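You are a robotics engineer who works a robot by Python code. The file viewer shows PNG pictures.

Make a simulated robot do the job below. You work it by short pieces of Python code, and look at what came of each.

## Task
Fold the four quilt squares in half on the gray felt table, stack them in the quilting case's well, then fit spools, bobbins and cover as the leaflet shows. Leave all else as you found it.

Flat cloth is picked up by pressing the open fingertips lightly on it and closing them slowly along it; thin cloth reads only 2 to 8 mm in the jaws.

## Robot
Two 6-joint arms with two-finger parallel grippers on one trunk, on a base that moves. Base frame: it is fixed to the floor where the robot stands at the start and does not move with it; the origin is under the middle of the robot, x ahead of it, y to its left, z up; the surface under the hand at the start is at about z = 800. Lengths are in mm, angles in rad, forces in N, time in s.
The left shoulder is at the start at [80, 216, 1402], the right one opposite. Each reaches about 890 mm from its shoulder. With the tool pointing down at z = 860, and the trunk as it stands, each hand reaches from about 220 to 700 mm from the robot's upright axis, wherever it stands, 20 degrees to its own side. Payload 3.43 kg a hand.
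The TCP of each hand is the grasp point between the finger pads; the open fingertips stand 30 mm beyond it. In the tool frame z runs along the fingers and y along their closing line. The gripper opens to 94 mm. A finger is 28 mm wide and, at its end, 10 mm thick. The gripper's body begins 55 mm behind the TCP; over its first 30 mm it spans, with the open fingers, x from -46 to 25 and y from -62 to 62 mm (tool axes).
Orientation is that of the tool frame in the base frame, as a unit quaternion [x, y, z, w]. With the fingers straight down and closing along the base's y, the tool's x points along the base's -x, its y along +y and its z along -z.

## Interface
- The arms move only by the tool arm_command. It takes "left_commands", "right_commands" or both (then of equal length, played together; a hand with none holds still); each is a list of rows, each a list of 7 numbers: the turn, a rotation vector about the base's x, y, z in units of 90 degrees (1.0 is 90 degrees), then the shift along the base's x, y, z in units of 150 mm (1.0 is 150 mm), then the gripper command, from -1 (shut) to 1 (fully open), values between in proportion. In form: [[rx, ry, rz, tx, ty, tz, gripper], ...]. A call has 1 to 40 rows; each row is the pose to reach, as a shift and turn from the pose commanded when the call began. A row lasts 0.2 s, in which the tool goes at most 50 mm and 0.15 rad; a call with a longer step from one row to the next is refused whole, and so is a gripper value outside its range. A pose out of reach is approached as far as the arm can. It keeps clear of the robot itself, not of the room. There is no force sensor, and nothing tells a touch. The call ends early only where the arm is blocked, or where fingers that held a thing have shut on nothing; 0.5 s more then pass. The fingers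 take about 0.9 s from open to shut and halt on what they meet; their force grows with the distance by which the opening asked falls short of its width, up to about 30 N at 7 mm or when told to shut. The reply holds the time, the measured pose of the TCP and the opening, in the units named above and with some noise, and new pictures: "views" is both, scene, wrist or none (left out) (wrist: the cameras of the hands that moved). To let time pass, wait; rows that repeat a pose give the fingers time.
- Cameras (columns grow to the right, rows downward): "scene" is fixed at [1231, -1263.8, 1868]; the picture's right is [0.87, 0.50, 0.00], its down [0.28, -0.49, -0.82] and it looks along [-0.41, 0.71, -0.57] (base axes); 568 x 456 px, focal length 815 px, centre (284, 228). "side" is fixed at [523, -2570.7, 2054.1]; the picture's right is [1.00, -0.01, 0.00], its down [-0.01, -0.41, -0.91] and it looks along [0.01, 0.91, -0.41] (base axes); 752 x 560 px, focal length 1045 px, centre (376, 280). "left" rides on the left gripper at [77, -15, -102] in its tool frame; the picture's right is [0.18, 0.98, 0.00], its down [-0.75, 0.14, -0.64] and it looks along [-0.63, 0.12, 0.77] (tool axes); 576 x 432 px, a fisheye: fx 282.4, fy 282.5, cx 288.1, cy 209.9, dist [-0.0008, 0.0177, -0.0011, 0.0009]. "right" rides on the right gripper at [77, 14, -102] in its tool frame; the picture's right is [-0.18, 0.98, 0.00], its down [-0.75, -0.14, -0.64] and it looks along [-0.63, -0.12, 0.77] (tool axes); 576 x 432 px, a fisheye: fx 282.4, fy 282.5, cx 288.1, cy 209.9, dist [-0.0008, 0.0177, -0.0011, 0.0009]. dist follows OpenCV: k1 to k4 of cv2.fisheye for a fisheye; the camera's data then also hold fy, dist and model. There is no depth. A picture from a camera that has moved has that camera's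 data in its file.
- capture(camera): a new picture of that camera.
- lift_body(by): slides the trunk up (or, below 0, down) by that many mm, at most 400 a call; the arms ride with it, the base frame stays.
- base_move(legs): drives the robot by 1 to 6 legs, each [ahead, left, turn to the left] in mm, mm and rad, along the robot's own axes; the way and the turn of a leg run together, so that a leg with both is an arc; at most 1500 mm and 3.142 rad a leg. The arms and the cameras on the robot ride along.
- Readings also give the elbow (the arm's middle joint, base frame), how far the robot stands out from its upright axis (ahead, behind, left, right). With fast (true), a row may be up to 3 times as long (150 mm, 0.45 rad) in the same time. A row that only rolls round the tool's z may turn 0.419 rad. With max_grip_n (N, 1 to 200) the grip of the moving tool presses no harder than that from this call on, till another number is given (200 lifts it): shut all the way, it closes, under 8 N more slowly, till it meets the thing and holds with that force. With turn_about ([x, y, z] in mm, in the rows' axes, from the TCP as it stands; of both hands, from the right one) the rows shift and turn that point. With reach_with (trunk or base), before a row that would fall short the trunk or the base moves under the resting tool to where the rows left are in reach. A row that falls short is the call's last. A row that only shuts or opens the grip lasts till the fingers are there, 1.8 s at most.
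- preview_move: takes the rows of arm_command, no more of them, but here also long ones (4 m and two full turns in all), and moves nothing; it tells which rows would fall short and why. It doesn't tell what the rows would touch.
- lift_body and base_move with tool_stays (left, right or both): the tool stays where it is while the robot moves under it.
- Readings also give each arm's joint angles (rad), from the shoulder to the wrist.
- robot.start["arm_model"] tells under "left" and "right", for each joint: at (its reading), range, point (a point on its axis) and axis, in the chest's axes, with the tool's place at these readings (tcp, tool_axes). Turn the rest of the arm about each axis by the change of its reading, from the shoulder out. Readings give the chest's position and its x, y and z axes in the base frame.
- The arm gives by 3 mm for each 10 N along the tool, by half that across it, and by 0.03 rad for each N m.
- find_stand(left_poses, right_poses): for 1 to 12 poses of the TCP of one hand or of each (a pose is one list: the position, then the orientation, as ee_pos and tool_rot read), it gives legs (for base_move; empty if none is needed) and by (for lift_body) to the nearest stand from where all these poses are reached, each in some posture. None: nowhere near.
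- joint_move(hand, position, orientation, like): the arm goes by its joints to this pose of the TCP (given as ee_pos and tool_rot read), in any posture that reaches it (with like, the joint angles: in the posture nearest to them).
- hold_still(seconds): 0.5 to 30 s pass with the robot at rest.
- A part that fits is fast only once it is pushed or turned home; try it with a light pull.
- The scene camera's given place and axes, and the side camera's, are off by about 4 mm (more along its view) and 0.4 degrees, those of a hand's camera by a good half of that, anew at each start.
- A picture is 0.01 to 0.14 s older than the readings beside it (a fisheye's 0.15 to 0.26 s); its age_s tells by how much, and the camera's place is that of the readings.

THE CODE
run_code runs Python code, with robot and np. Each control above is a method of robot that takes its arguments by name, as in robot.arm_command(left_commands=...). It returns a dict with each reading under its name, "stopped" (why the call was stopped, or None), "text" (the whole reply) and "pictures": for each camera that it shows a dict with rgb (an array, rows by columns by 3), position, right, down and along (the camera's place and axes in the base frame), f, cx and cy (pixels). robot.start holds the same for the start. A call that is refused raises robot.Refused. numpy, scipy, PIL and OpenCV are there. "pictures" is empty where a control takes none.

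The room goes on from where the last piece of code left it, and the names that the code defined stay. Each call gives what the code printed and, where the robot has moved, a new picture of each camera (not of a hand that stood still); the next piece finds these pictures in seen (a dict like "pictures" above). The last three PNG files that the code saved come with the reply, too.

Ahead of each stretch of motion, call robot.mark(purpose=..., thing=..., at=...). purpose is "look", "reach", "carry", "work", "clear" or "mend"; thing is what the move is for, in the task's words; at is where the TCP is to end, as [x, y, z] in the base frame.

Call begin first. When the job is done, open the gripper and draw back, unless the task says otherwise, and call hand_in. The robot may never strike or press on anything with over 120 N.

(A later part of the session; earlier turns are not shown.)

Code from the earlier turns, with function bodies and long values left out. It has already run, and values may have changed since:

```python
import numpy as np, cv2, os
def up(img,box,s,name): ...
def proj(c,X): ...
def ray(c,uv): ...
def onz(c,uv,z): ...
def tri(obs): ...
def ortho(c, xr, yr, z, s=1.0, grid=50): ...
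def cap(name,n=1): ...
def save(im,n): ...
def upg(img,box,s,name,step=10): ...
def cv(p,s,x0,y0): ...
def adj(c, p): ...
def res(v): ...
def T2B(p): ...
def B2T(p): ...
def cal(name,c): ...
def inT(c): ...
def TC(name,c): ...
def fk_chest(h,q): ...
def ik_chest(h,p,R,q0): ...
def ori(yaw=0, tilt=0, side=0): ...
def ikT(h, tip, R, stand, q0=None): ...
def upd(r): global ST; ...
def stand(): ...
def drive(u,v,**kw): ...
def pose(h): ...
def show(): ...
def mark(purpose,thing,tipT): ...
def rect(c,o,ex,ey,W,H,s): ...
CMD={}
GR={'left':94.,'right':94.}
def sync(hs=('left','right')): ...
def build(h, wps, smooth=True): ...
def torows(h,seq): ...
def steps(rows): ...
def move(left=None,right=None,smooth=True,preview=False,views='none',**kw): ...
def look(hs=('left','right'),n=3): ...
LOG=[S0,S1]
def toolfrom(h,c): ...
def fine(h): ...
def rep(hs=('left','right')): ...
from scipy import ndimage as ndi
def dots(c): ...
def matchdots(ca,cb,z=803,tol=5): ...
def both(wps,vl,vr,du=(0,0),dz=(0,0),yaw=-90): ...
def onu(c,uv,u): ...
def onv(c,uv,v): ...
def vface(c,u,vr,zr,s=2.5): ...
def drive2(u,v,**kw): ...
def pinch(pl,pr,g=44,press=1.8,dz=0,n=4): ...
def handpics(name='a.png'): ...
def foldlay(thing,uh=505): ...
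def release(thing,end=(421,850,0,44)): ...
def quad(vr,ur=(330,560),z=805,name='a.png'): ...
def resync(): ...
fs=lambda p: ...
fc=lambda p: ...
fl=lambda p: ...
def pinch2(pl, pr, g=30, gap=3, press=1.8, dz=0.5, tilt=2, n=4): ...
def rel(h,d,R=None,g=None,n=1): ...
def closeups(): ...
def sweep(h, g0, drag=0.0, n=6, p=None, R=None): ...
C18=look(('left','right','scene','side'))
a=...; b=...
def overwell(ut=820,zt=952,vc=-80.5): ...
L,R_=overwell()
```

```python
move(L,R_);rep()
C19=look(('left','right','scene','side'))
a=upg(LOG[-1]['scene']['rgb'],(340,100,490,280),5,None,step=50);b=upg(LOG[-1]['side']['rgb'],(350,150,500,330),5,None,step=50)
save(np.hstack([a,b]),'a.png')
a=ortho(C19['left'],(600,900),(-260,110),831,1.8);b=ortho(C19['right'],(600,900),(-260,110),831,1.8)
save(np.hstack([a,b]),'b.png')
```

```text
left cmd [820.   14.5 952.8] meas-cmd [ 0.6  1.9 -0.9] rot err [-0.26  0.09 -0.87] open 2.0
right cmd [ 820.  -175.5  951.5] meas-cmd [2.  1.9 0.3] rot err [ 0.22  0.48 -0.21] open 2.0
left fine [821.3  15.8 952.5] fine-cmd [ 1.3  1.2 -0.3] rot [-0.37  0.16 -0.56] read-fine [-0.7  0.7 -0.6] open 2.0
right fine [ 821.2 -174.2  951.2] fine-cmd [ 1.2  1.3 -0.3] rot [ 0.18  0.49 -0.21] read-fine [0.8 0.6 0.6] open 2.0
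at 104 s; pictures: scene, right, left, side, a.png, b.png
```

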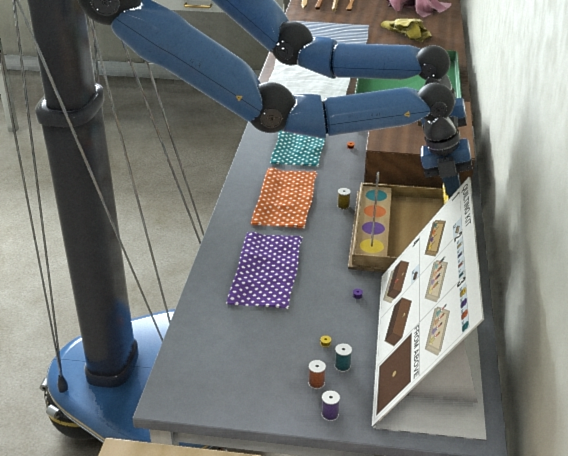

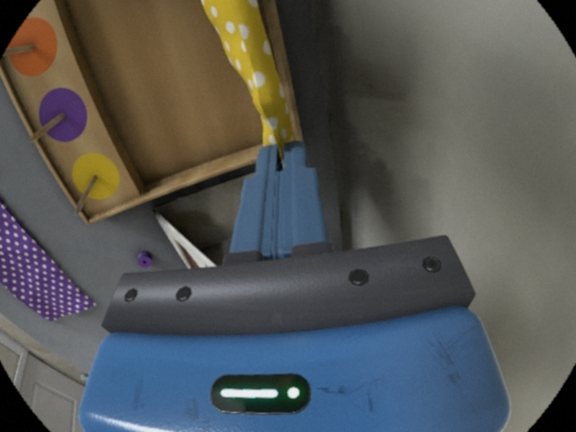

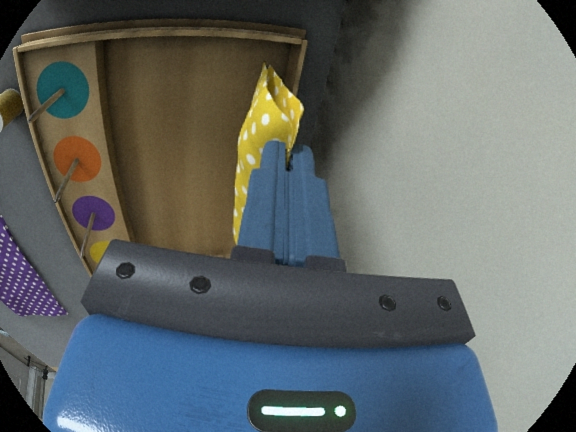

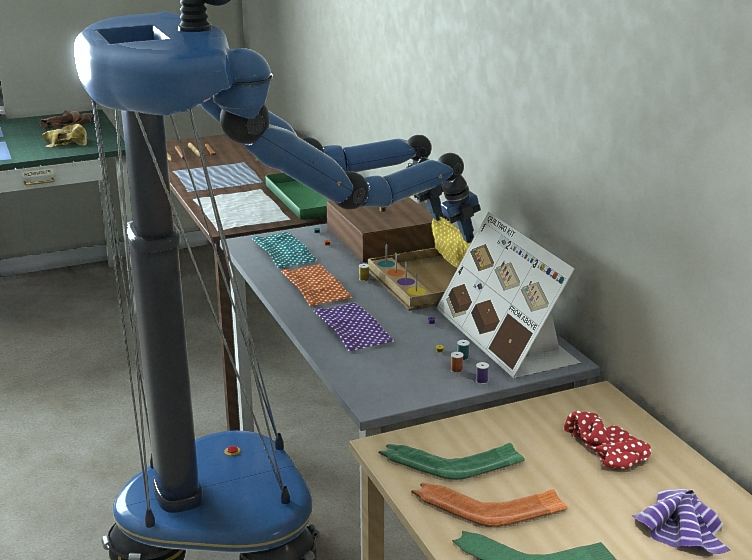

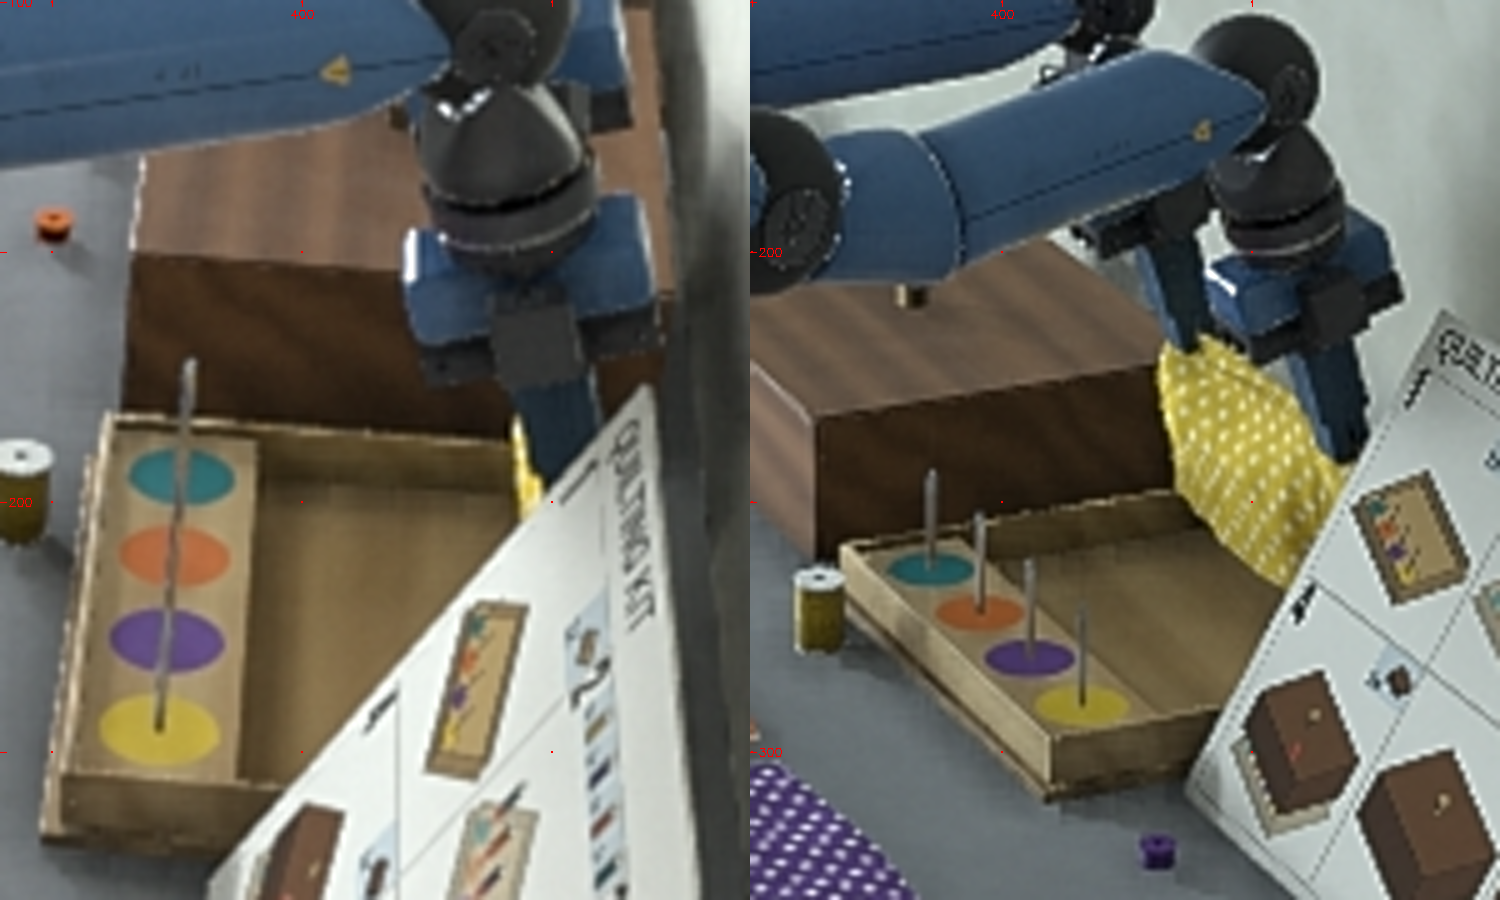

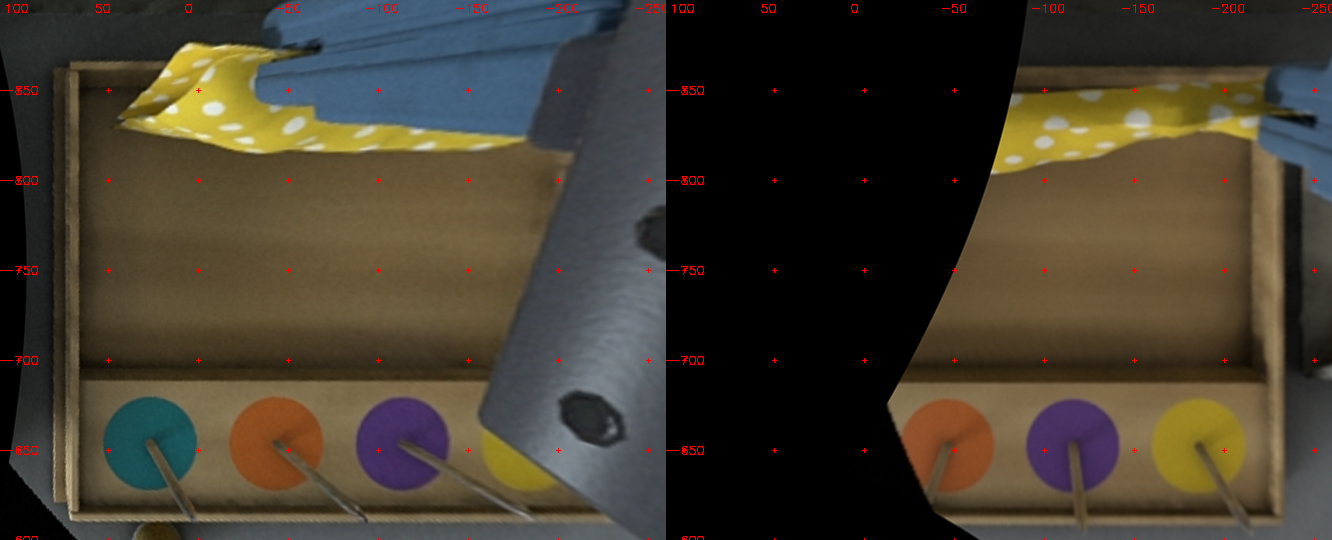

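```python
def laywell(zf=809,ue=727,ut=820):
    vl,vr=CMD['left'][0][1],CMD['right'][0][1]
    wps=[(ut-2,zf+117,16,0,2),(ut-17,zf+100,14,0,2),(ue+46,zf+83,11,0,2),(ue+20,zf+58,7,0,2),(ue+5,zf+30,4,0,2),(ue,zf+8,2,0,3)]
    return both(wps,vl,vr,dz=(0.8,-0.5))
L,R_=laywell();move(L,R_,preview=True)
mark('carry','folded yellow quilt square',(727,14,817))
move(L,R_);rep()
def wellpics(z=812):
    C=look(('left','right','scene','side'))
    a=upg(LOG[-1]['scene']['rgb'],(340,130,490,280),4.4,None,step=50);b=upg(LOG[-1]['side']['rgb'],(350,180,500,330),4.4,None,step=50)
    c=ortho(C['left'],(640,890),(-250,80),z,2);d=ortho(C['right'],(640,890),(-250,80),z,2)
    save(np.vstack([np.hstack([a,b]),np.hstack([c,d])]),'a.png');return C
C20=wellpics()
```

```text
13 {'left_commands': (np.float64(17.5), np.float64(0.035)), 'right_commands': (np.float64(17.5), np.float64(0.035))}
every row is in reach
left cmd [727.   14.5 817.8] meas-cmd [0.9 2.  0.3] rot err [-0.2   0.06 -0.65] open 2.0
right cmd [ 727.  -175.5  816.5] meas-cmd [2.4 2.  0.9] rot err [ 0.4   0.19 -0.3 ] open 2.0
left fine [728.7  15.6 818.4] fine-cmd [1.7 1.1 0.6] rot [-0.27  0.04 -0.54] read-fine [-0.8  0.9 -0.3] open 2.0
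right fine [ 728.6 -174.1  816.5] fine-cmd [ 1.6  1.4 -0. ] rot [ 0.34  0.23 -0.32] read-fine [0.8 0.6 0.9] open 2.0
at 107 s; pictures: scene, right, left, side, a.png
```

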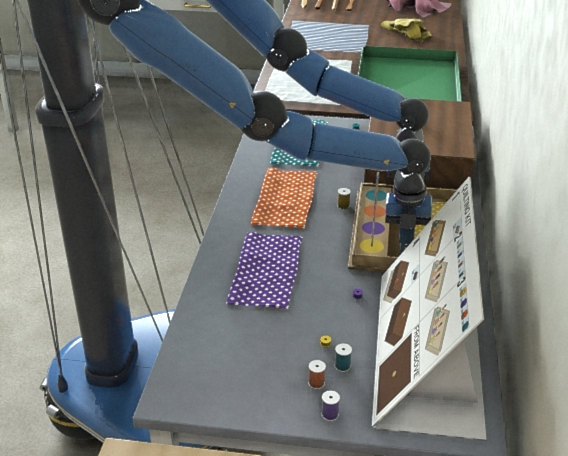

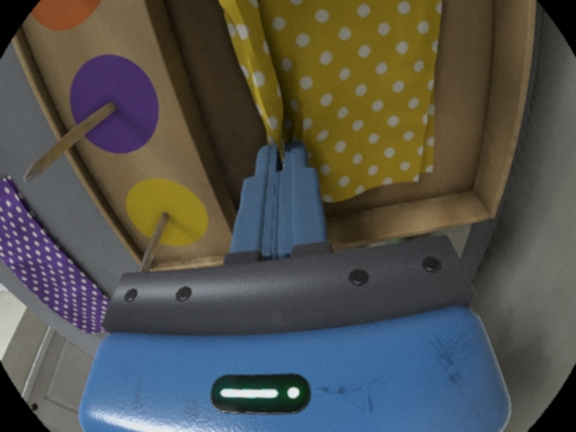

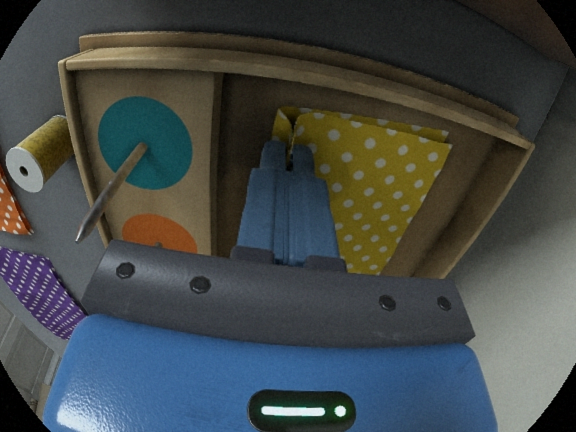

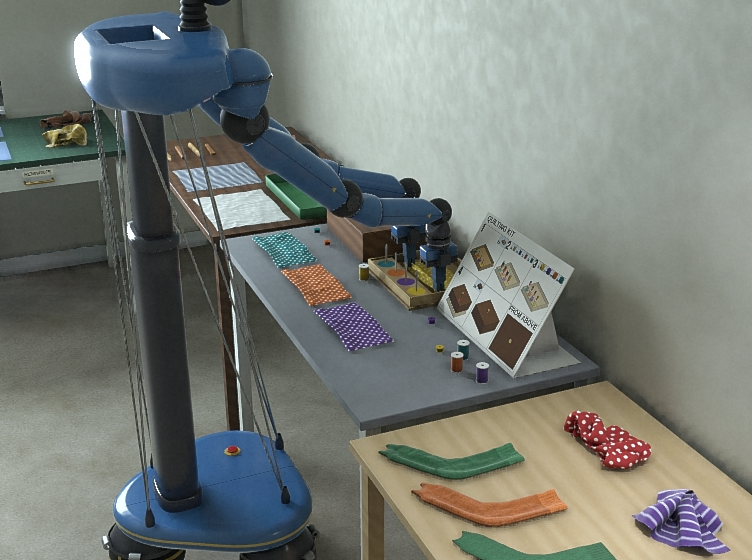

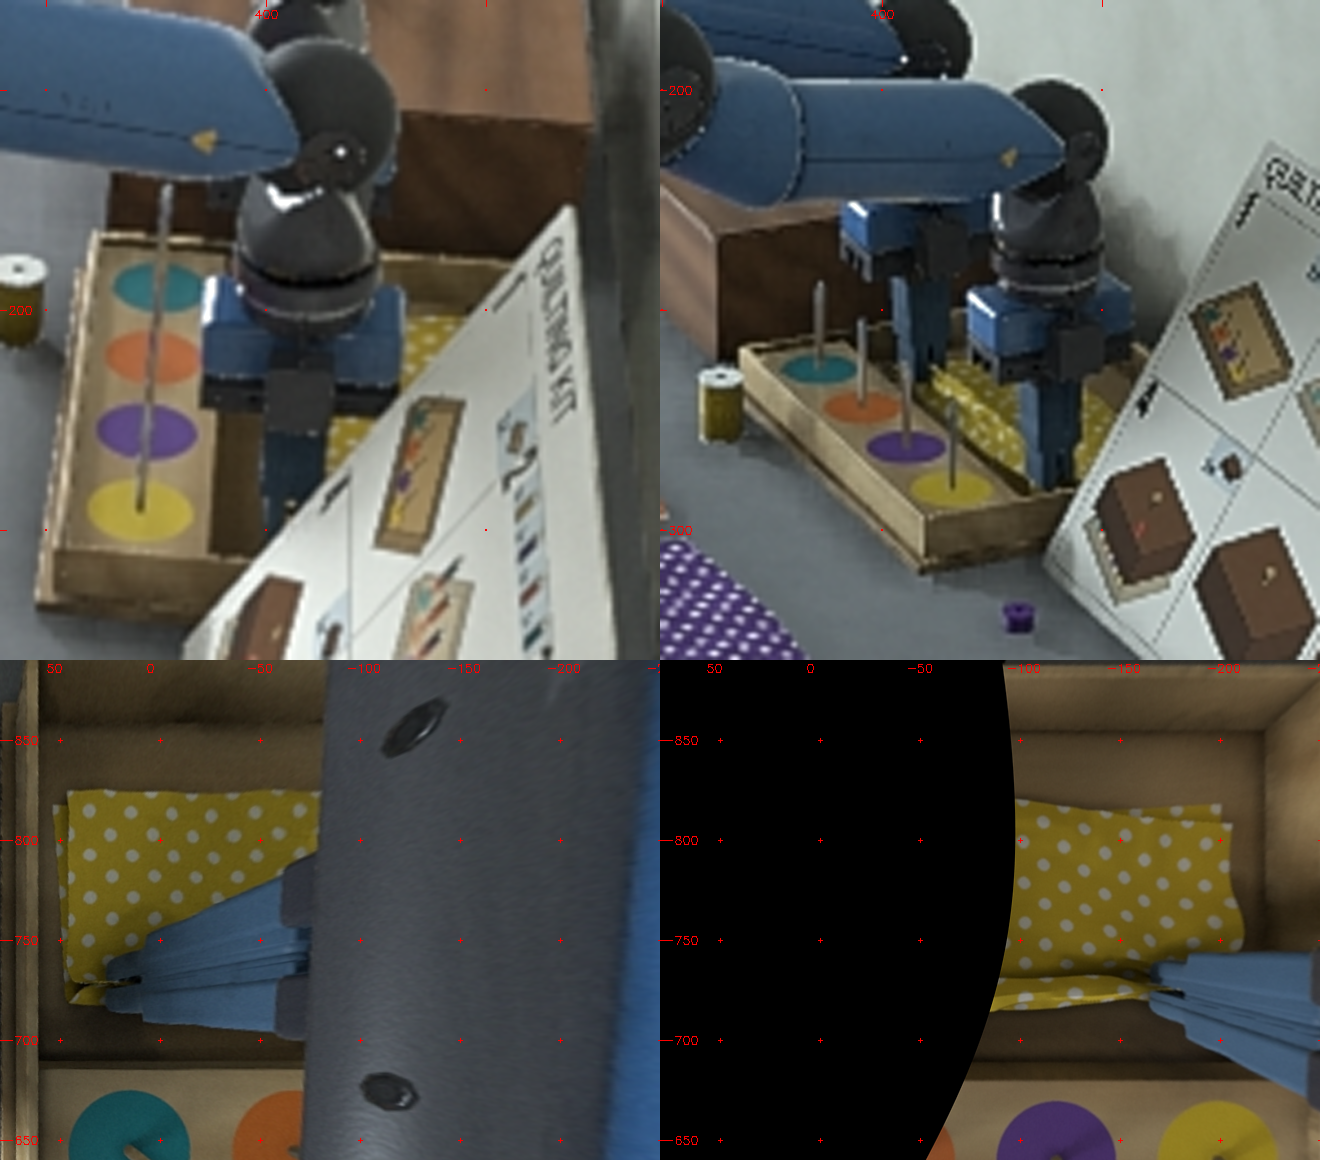

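```python
def relwell(thing,zf=809):
    u=CMD['left'][0][0];vl,vr=CMD['left'][0][1],CMD['right'][0][1]
    mark('clear',thing,(700,vl,925))
    L,R=both([(u,zf+8.5,2,22,1),(u-0.5,zf+9,2,22,2),(u-7,zf+17,1,22,2),(u-21,zf+28,1,22,2),(u-26,zf+60,3,26,2),(u-27,925,6,32,3)],vl,vr,dz=(0.8,-0.5))
    move(L,R);rep()
relwell('folded yellow quilt square')
C21=wellpics()
```

```text
left cmd [700.   14.5 925.8] meas-cmd [ 1.2  2.1 -0.5] rot err [-0.38  0.47 -0.64] open 33.0
right cmd [ 700.  -175.5  924.5] meas-cmd [2.3 2.2 0.2] rot err [ 0.1   0.53 -0.2 ] open 32.0
left fine [702.   15.8 925.6] fine-cmd [ 2.   1.3 -0.2] rot [-0.48  0.53 -0.52] read-fine [-0.9  0.8 -0.3] open 33.0
right fine [ 701.4 -173.9  924.1] fine-cmd [ 1.4  1.6 -0.4] rot [ 0.06  0.45 -0.18] read-fine [0.8 0.7 0.7] open 32.0
at 110 s; pictures: scene, right, left, side, a.png
```

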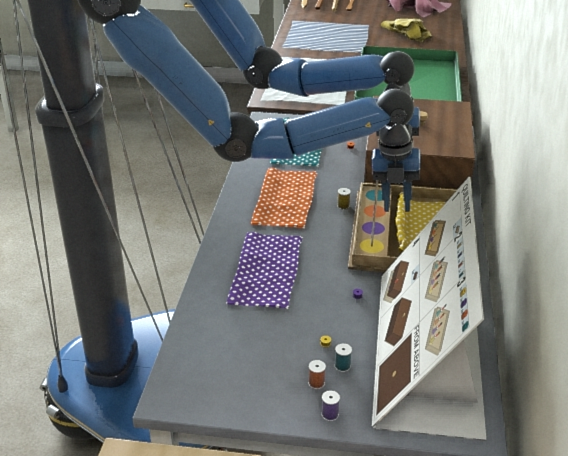

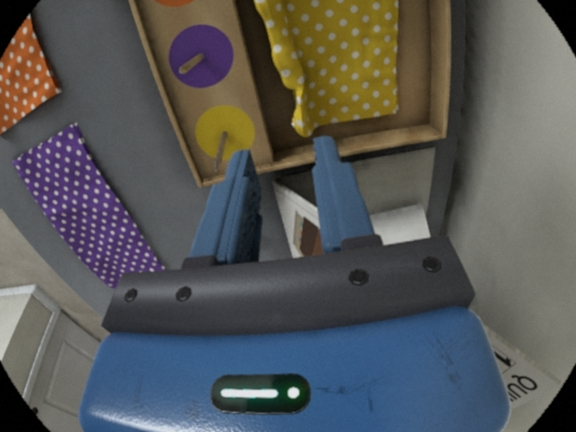

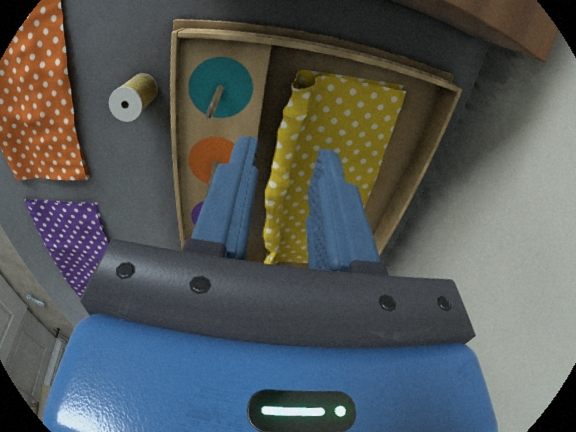

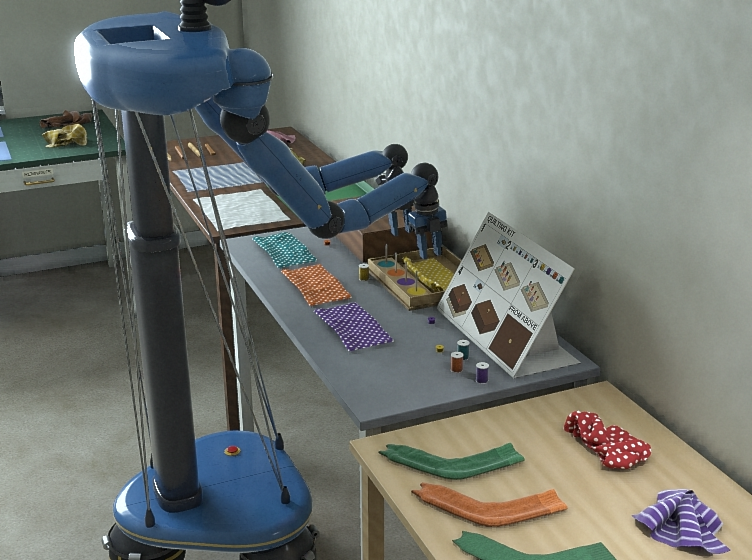

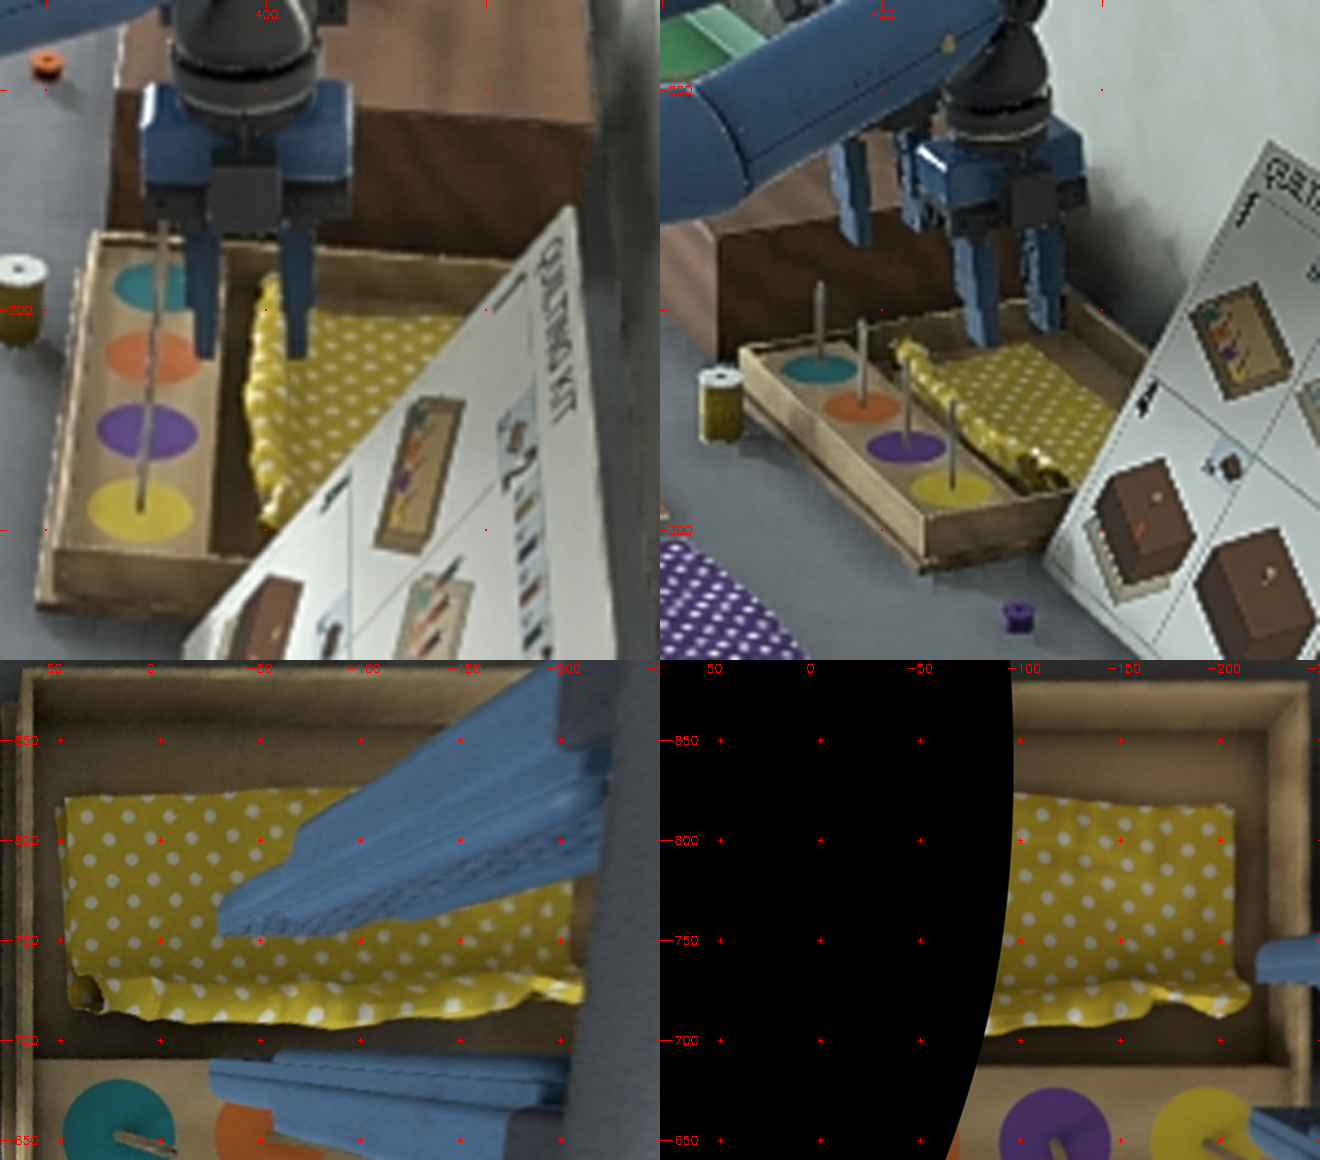

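```python
C21=look(('left','right','scene','side'),n=5)
def br(im,g=0.7): return (255*(im/255.)**g).astype(np.uint8)
a=upg(br(LOG[-1]['left']['rgb']),(240,50,420,270),4.5,None,step=50);b=upg(br(LOG[-1]['right']['rgb']),(240,0,420,220),4.5,None,step=50)
save(np.hstack([a,b]),'a.png')
a=upg(br(LOG[-1]['side']['rgb']),(395,245,465,300),12,'b.png',step=50)
```

```text
at 110 s; pictures: a.png, b.png
```

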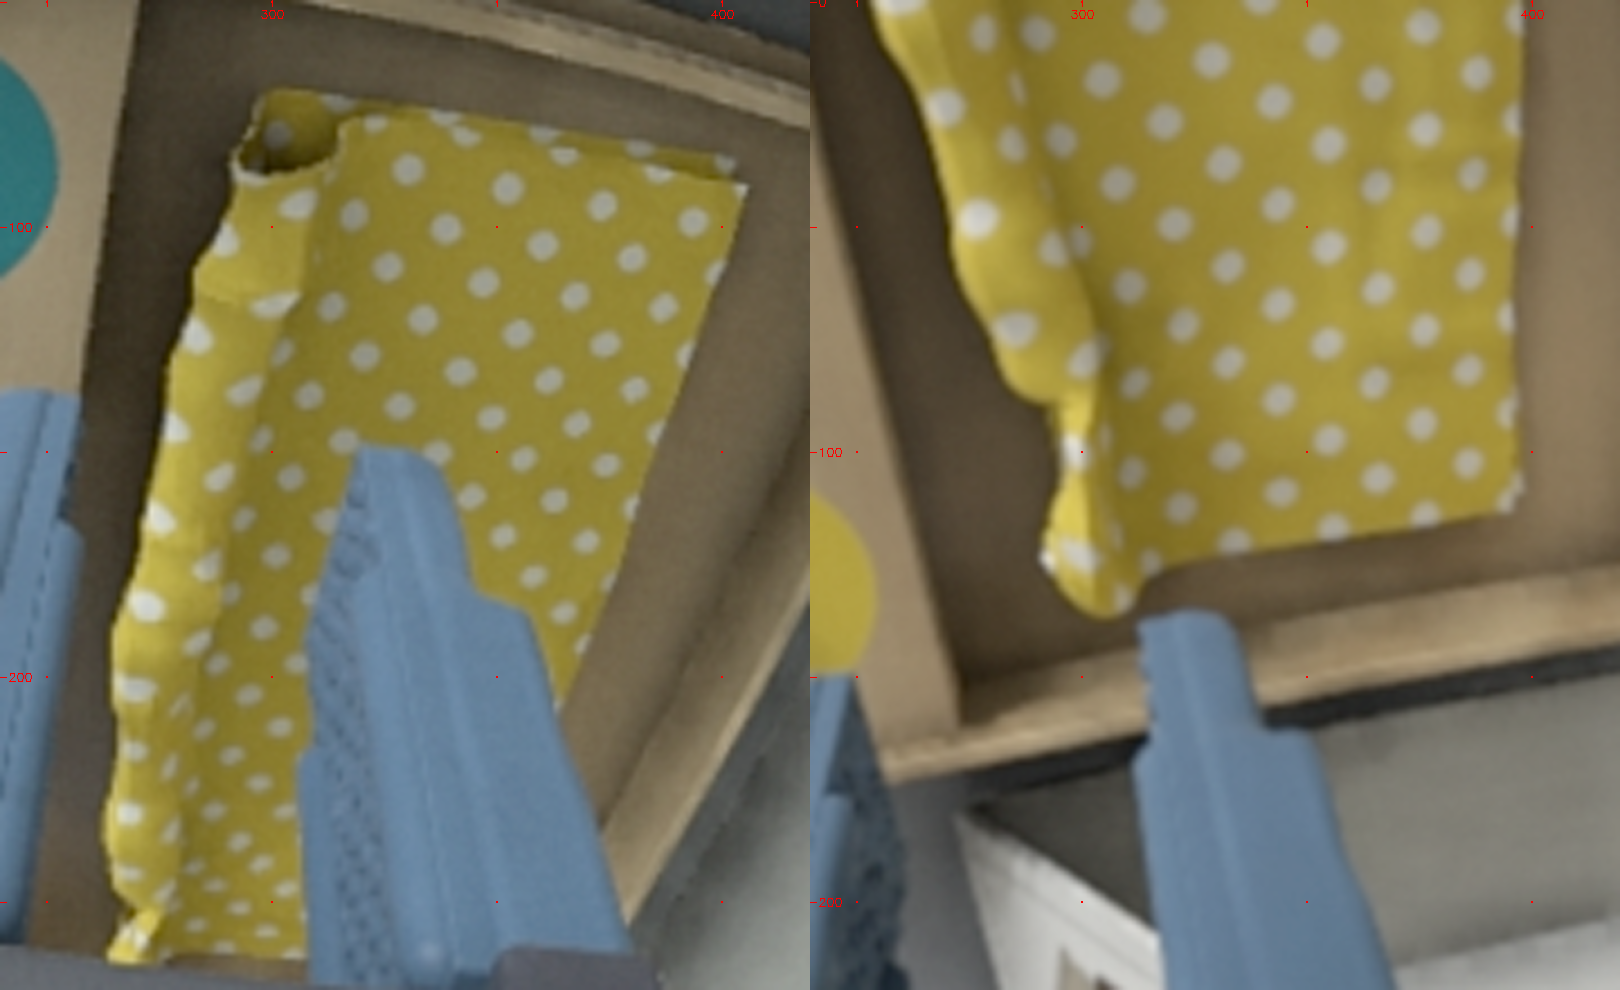

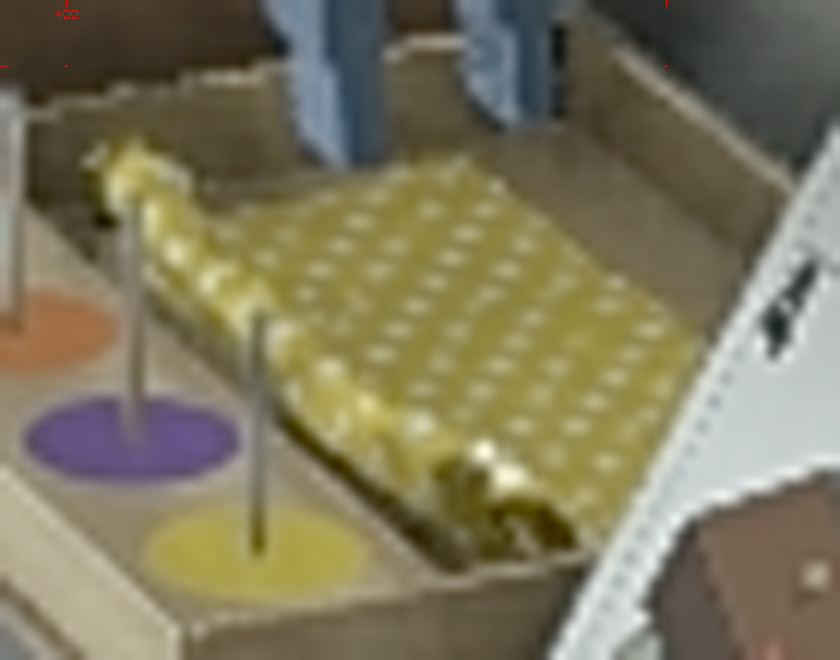

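```python
a=upg(br(C20['right']['rgb']),(440,160,520,240),7,None);b=upg(br(C21['right']['rgb']),(390,90,470,170),7,None)
c=upg(br(C20['left']['rgb']),(465,105,545,185),7,None);d=upg(br(C21['left']['rgb']),(400,55,480,135),7,None)
save(np.vstack([np.hstack([a,b]),np.hstack([c,d])]),'a.png')
def dotsY(c):
    im=c['rgb'].astype(float);b=im[...,2];bg=ndi.median_filter(b,21);r=ndi.median_filter(im[...,0],21)
    m=(b-bg>25)&(r>1.8*bg)
    lab,n=ndi.label(m);out=[]
    for i in range(1,n+1):
        ys,xs=np.nonzero(lab==i)
        if 15<len(ys)<400:
            ev=np.linalg.eigvalsh(np.cov(np.stack([xs,ys])))
            if ev[1]/max(ev[0],1e-3)<3: out.append((xs.mean(),ys.mean()))
    return np.array(out)
_d=dots;dots=dotsY
for h in('left','right'):
    M=matchdots(C20[h],C21[h],815,6);M=M[M[:,0]>760];print(h,len(M),np.percentile(M[:,2],[10,50,90]),np.median(M[:,3]))
dots=_d
```

```text
left 27 [811.51 813.7  817.76] 0.8
right 15 [786.52 820.69 829.89] 3.8
at 110 s; pictures: a.png
```

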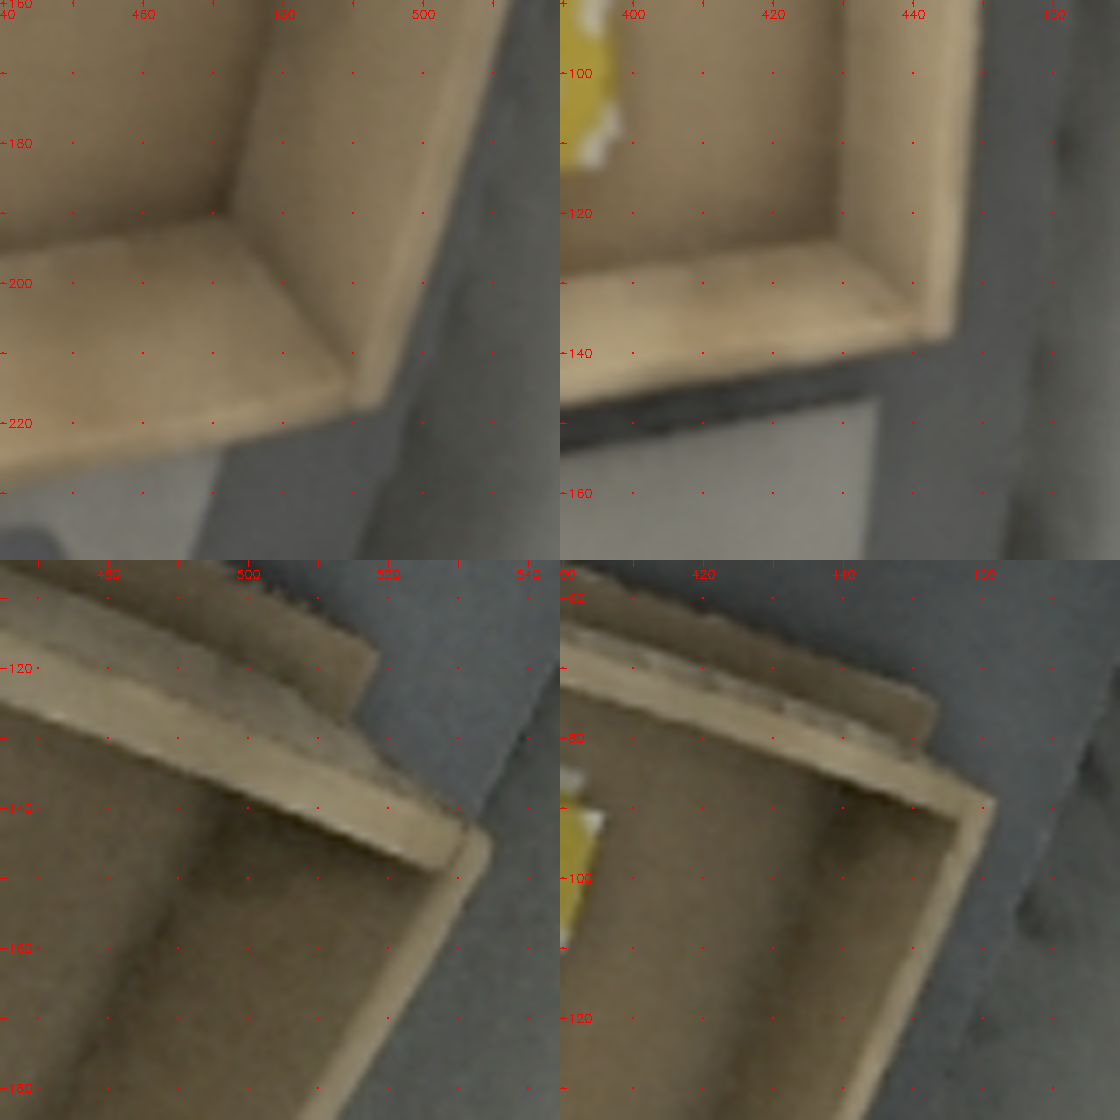

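```python
print('floor FR',tri([(C20['right'],cv((228,216),7,440,160)),(C21['right'],cv((838-560,238),7,390,90))]))
print('rim FR outer',tri([(C20['right'],cv((383,402),7,440,160)),(C21['right'],cv((953-560,337),7,390,90))]))
print('rim FL outer',tri([(C20['left'],cv((494,842-560),7,465,105)),(C21['left'],cv((997-560,800-560),7,400,55))]))
print('ledge FL',tri([(C20['left'],cv((380,655-560),7,465,105)),(C21['left'],cv((938-560,705-560),7,400,55))]))
```

```text
floor FR (array([ 858.52, -225.81,  808.16]), [array([ 0., -0.]), array([-0.,  0.])])
rim FR outer (array([ 864.51, -231.27,  833.8 ]), [array([-0.2,  0. ]), array([ 0.1, -0. ])])
rim FL outer (array([863.27,  71.8 , 838.04]), [array([-0.1,  0.2]), array([ 0.1, -0.1])])
ledge FL (array([868.59,  78.84, 812.22]), [array([ 0. , -0.1]), array([-0.,  0.])])
at 110 s; pictures: none, as the robot has not moved
```

```python
mark('mend','folded yellow quilt square',(712,14,817))
L,R_=both([(745,875,2,8,3),(751,826,0,0,3),(746,817.5,0,0,2),(711,816.5,0,0,5),(709,830,0,0,2),(704,880,3,16,3),(700,925,6,32,2)],14,-176,dz=(0.8,-0.5))
move(L,R_);rep()
C22=wellpics()
a=upg(br(LOG[-1]['left']['rgb']),(240,50,420,270),4,None,step=50);b=upg(br(LOG[-1]['right']['rgb']),(240,0,420,220),4,None,step=50)
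save(np.hstack([a,b]),'b.png')
```

```text
left cmd [700.   14.  925.8] meas-cmd [ 49.5   2.5 -82. ] rot err [-0.35  5.74 -0.67] open 2.8
right cmd [ 700.  -176.   924.5] meas-cmd [ 52.1   1.9 -86.6] rot err [ 0.11  6.06 -0.23] open 12.0
left fine [750.4  15.7 843.9] fine-cmd [ 50.4   1.7 -81.9] rot [-0.37  5.69 -0.59] read-fine [-0.9  0.8 -0.1] open 2.8
right fine [ 751.4 -174.7  837.1] fine-cmd [ 51.4   1.3 -87.4] rot [ 0.11  6.11 -0.29] read-fine [0.7 0.7 0.8] open 12.0
at 113 s; pictures: scene, right, left, side, a.png, b.png
```

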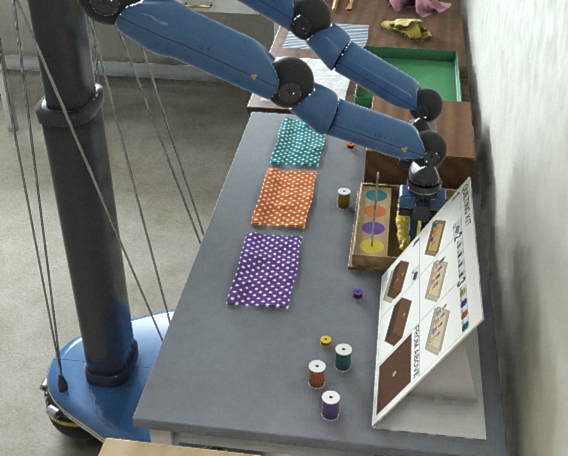

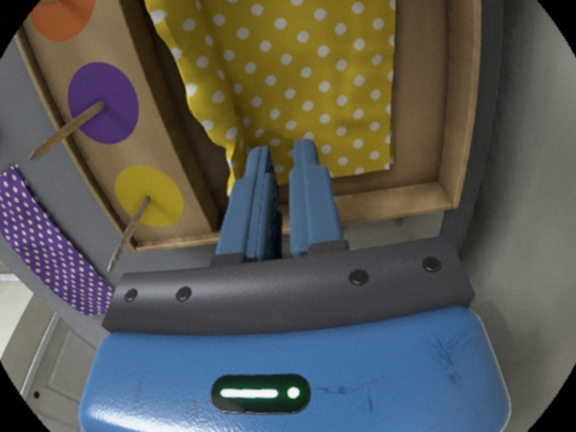

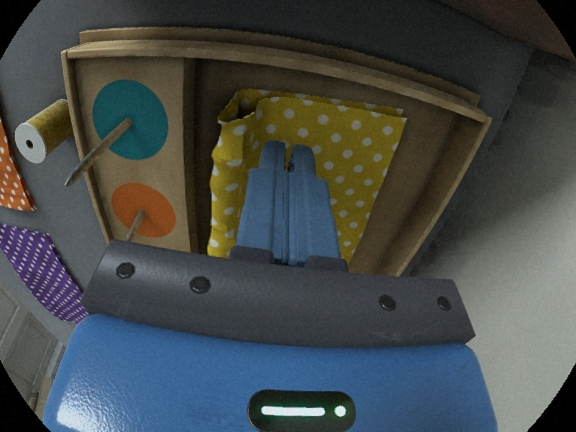

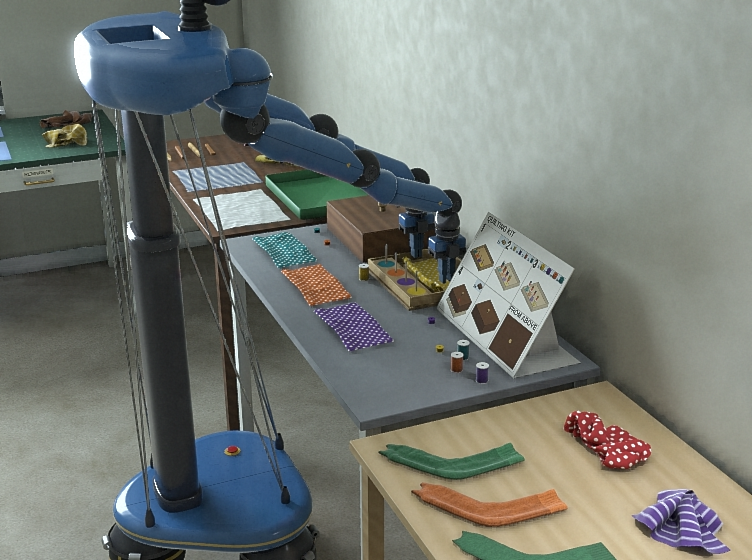

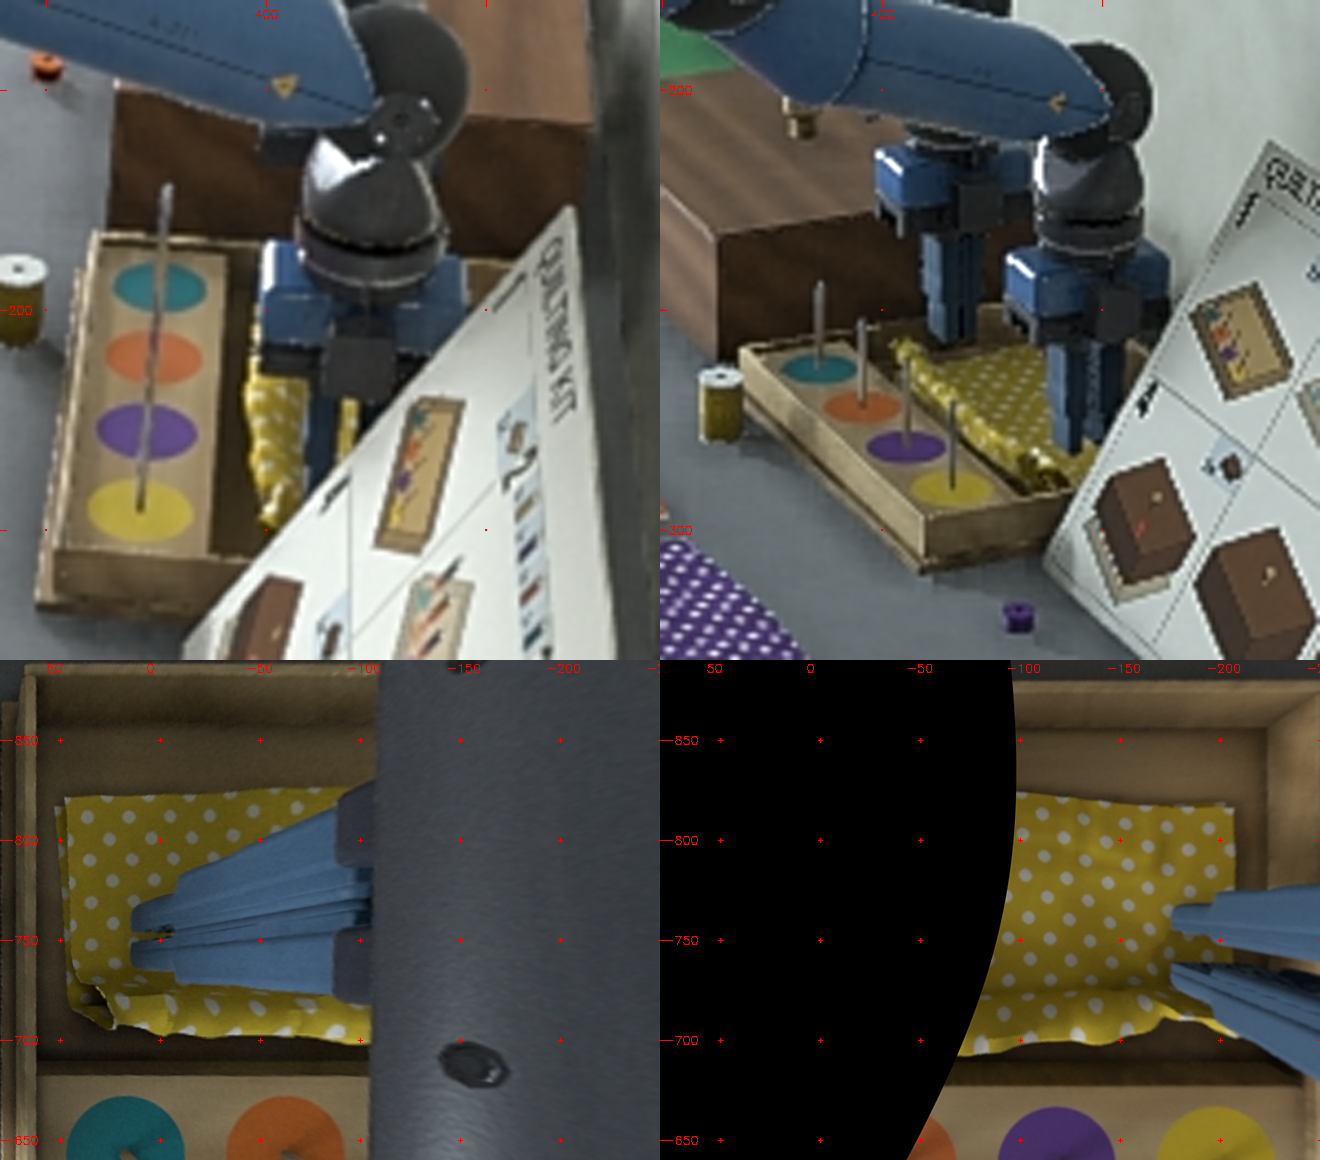

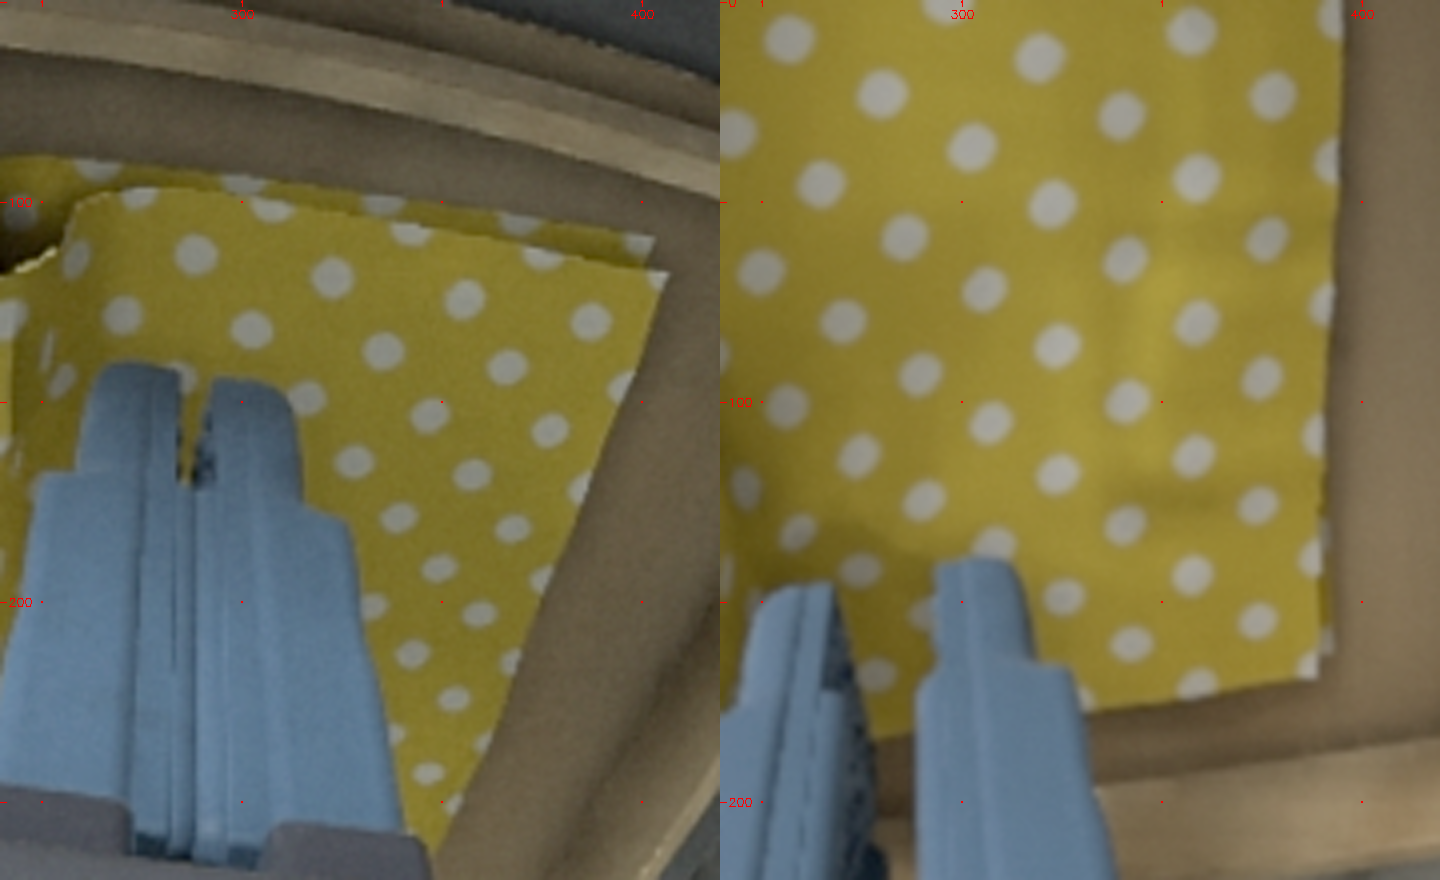

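```python
def fullsync(hs=('left','right')):
    for h in hs: CMD[h]=fine(h)
def ok(left=None,right=None,smooth=True):
    seqs={h:build(h,w,smooth) for h,w in(('left',left),('right',right)) if w is not None}
    n=max(len(s) for s in seqs.values())
    for h in seqs: seqs[h]+=[seqs[h][-1]]*(n-len(seqs[h]))
    args={h+'_commands':torows(h,s) for h,s in seqs.items()}
    t=robot.preview_move(**args)['text']
    if 'every row is in reach' not in t: print('PREVIEW',t);return False
    return True
def go(left=None,right=None,smooth=True,**kw):
    if not ok(left,right,smooth): raise RuntimeError('not in reach')
    r=move(left,right,smooth,**kw)
    hs=[h for h,w in(('left',left),('right',right)) if w is not None]
    if r.get('stopped') or max(np.linalg.norm(pose(h)[0]-CMD[h][0]) for h in hs)>12:
        print(r['text']);fullsync(hs);raise RuntimeError('ended early')
    return r
fullsync();GR['left']=3;GR['right']=10
L,R_=both([(748,826,6,0,2),(745,817.5,6,0,2),(728,817,3,0,2),(712,816.8,0,0,3),(710,830,0,0,2),(705,880,3,16,3),(701,925,6,32,2)],15,-175,dz=(0.8,-0.5))
go(L,R_);rep()
C22=wellpics()
a=upg(br(LOG[-1]['left']['rgb']),(240,50,420,270),4,None,step=50);b=upg(br(LOG[-1]['right']['rgb']),(240,0,420,220),4,None,step=50)
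save(np.hstack([a,b]),'b.png')
```

```text
left cmd [701.   15.  925.8] meas-cmd [-1.2  1.2 -0.1] rot err [-0.07  0.15  0.04] open 31.5
right cmd [ 701.  -175.   924.5] meas-cmd [0.7 1.1 0.6] rot err [0.24 0.08 0.31] open 32.0
left fine [700.6  15.4 926. ] fine-cmd [-0.4  0.4  0.2] rot [-0.15  0.13  0.14] read-fine [-0.8  0.8 -0.3] open 31.5
right fine [ 700.7 -174.6  924.1] fine-cmd [-0.3  0.4 -0.4] rot [0.22 0.15 0.27] read-fine [1.  0.7 0.9] open 32.0
at 117 s; pictures: scene, right, left, side, a.png, b.png
```

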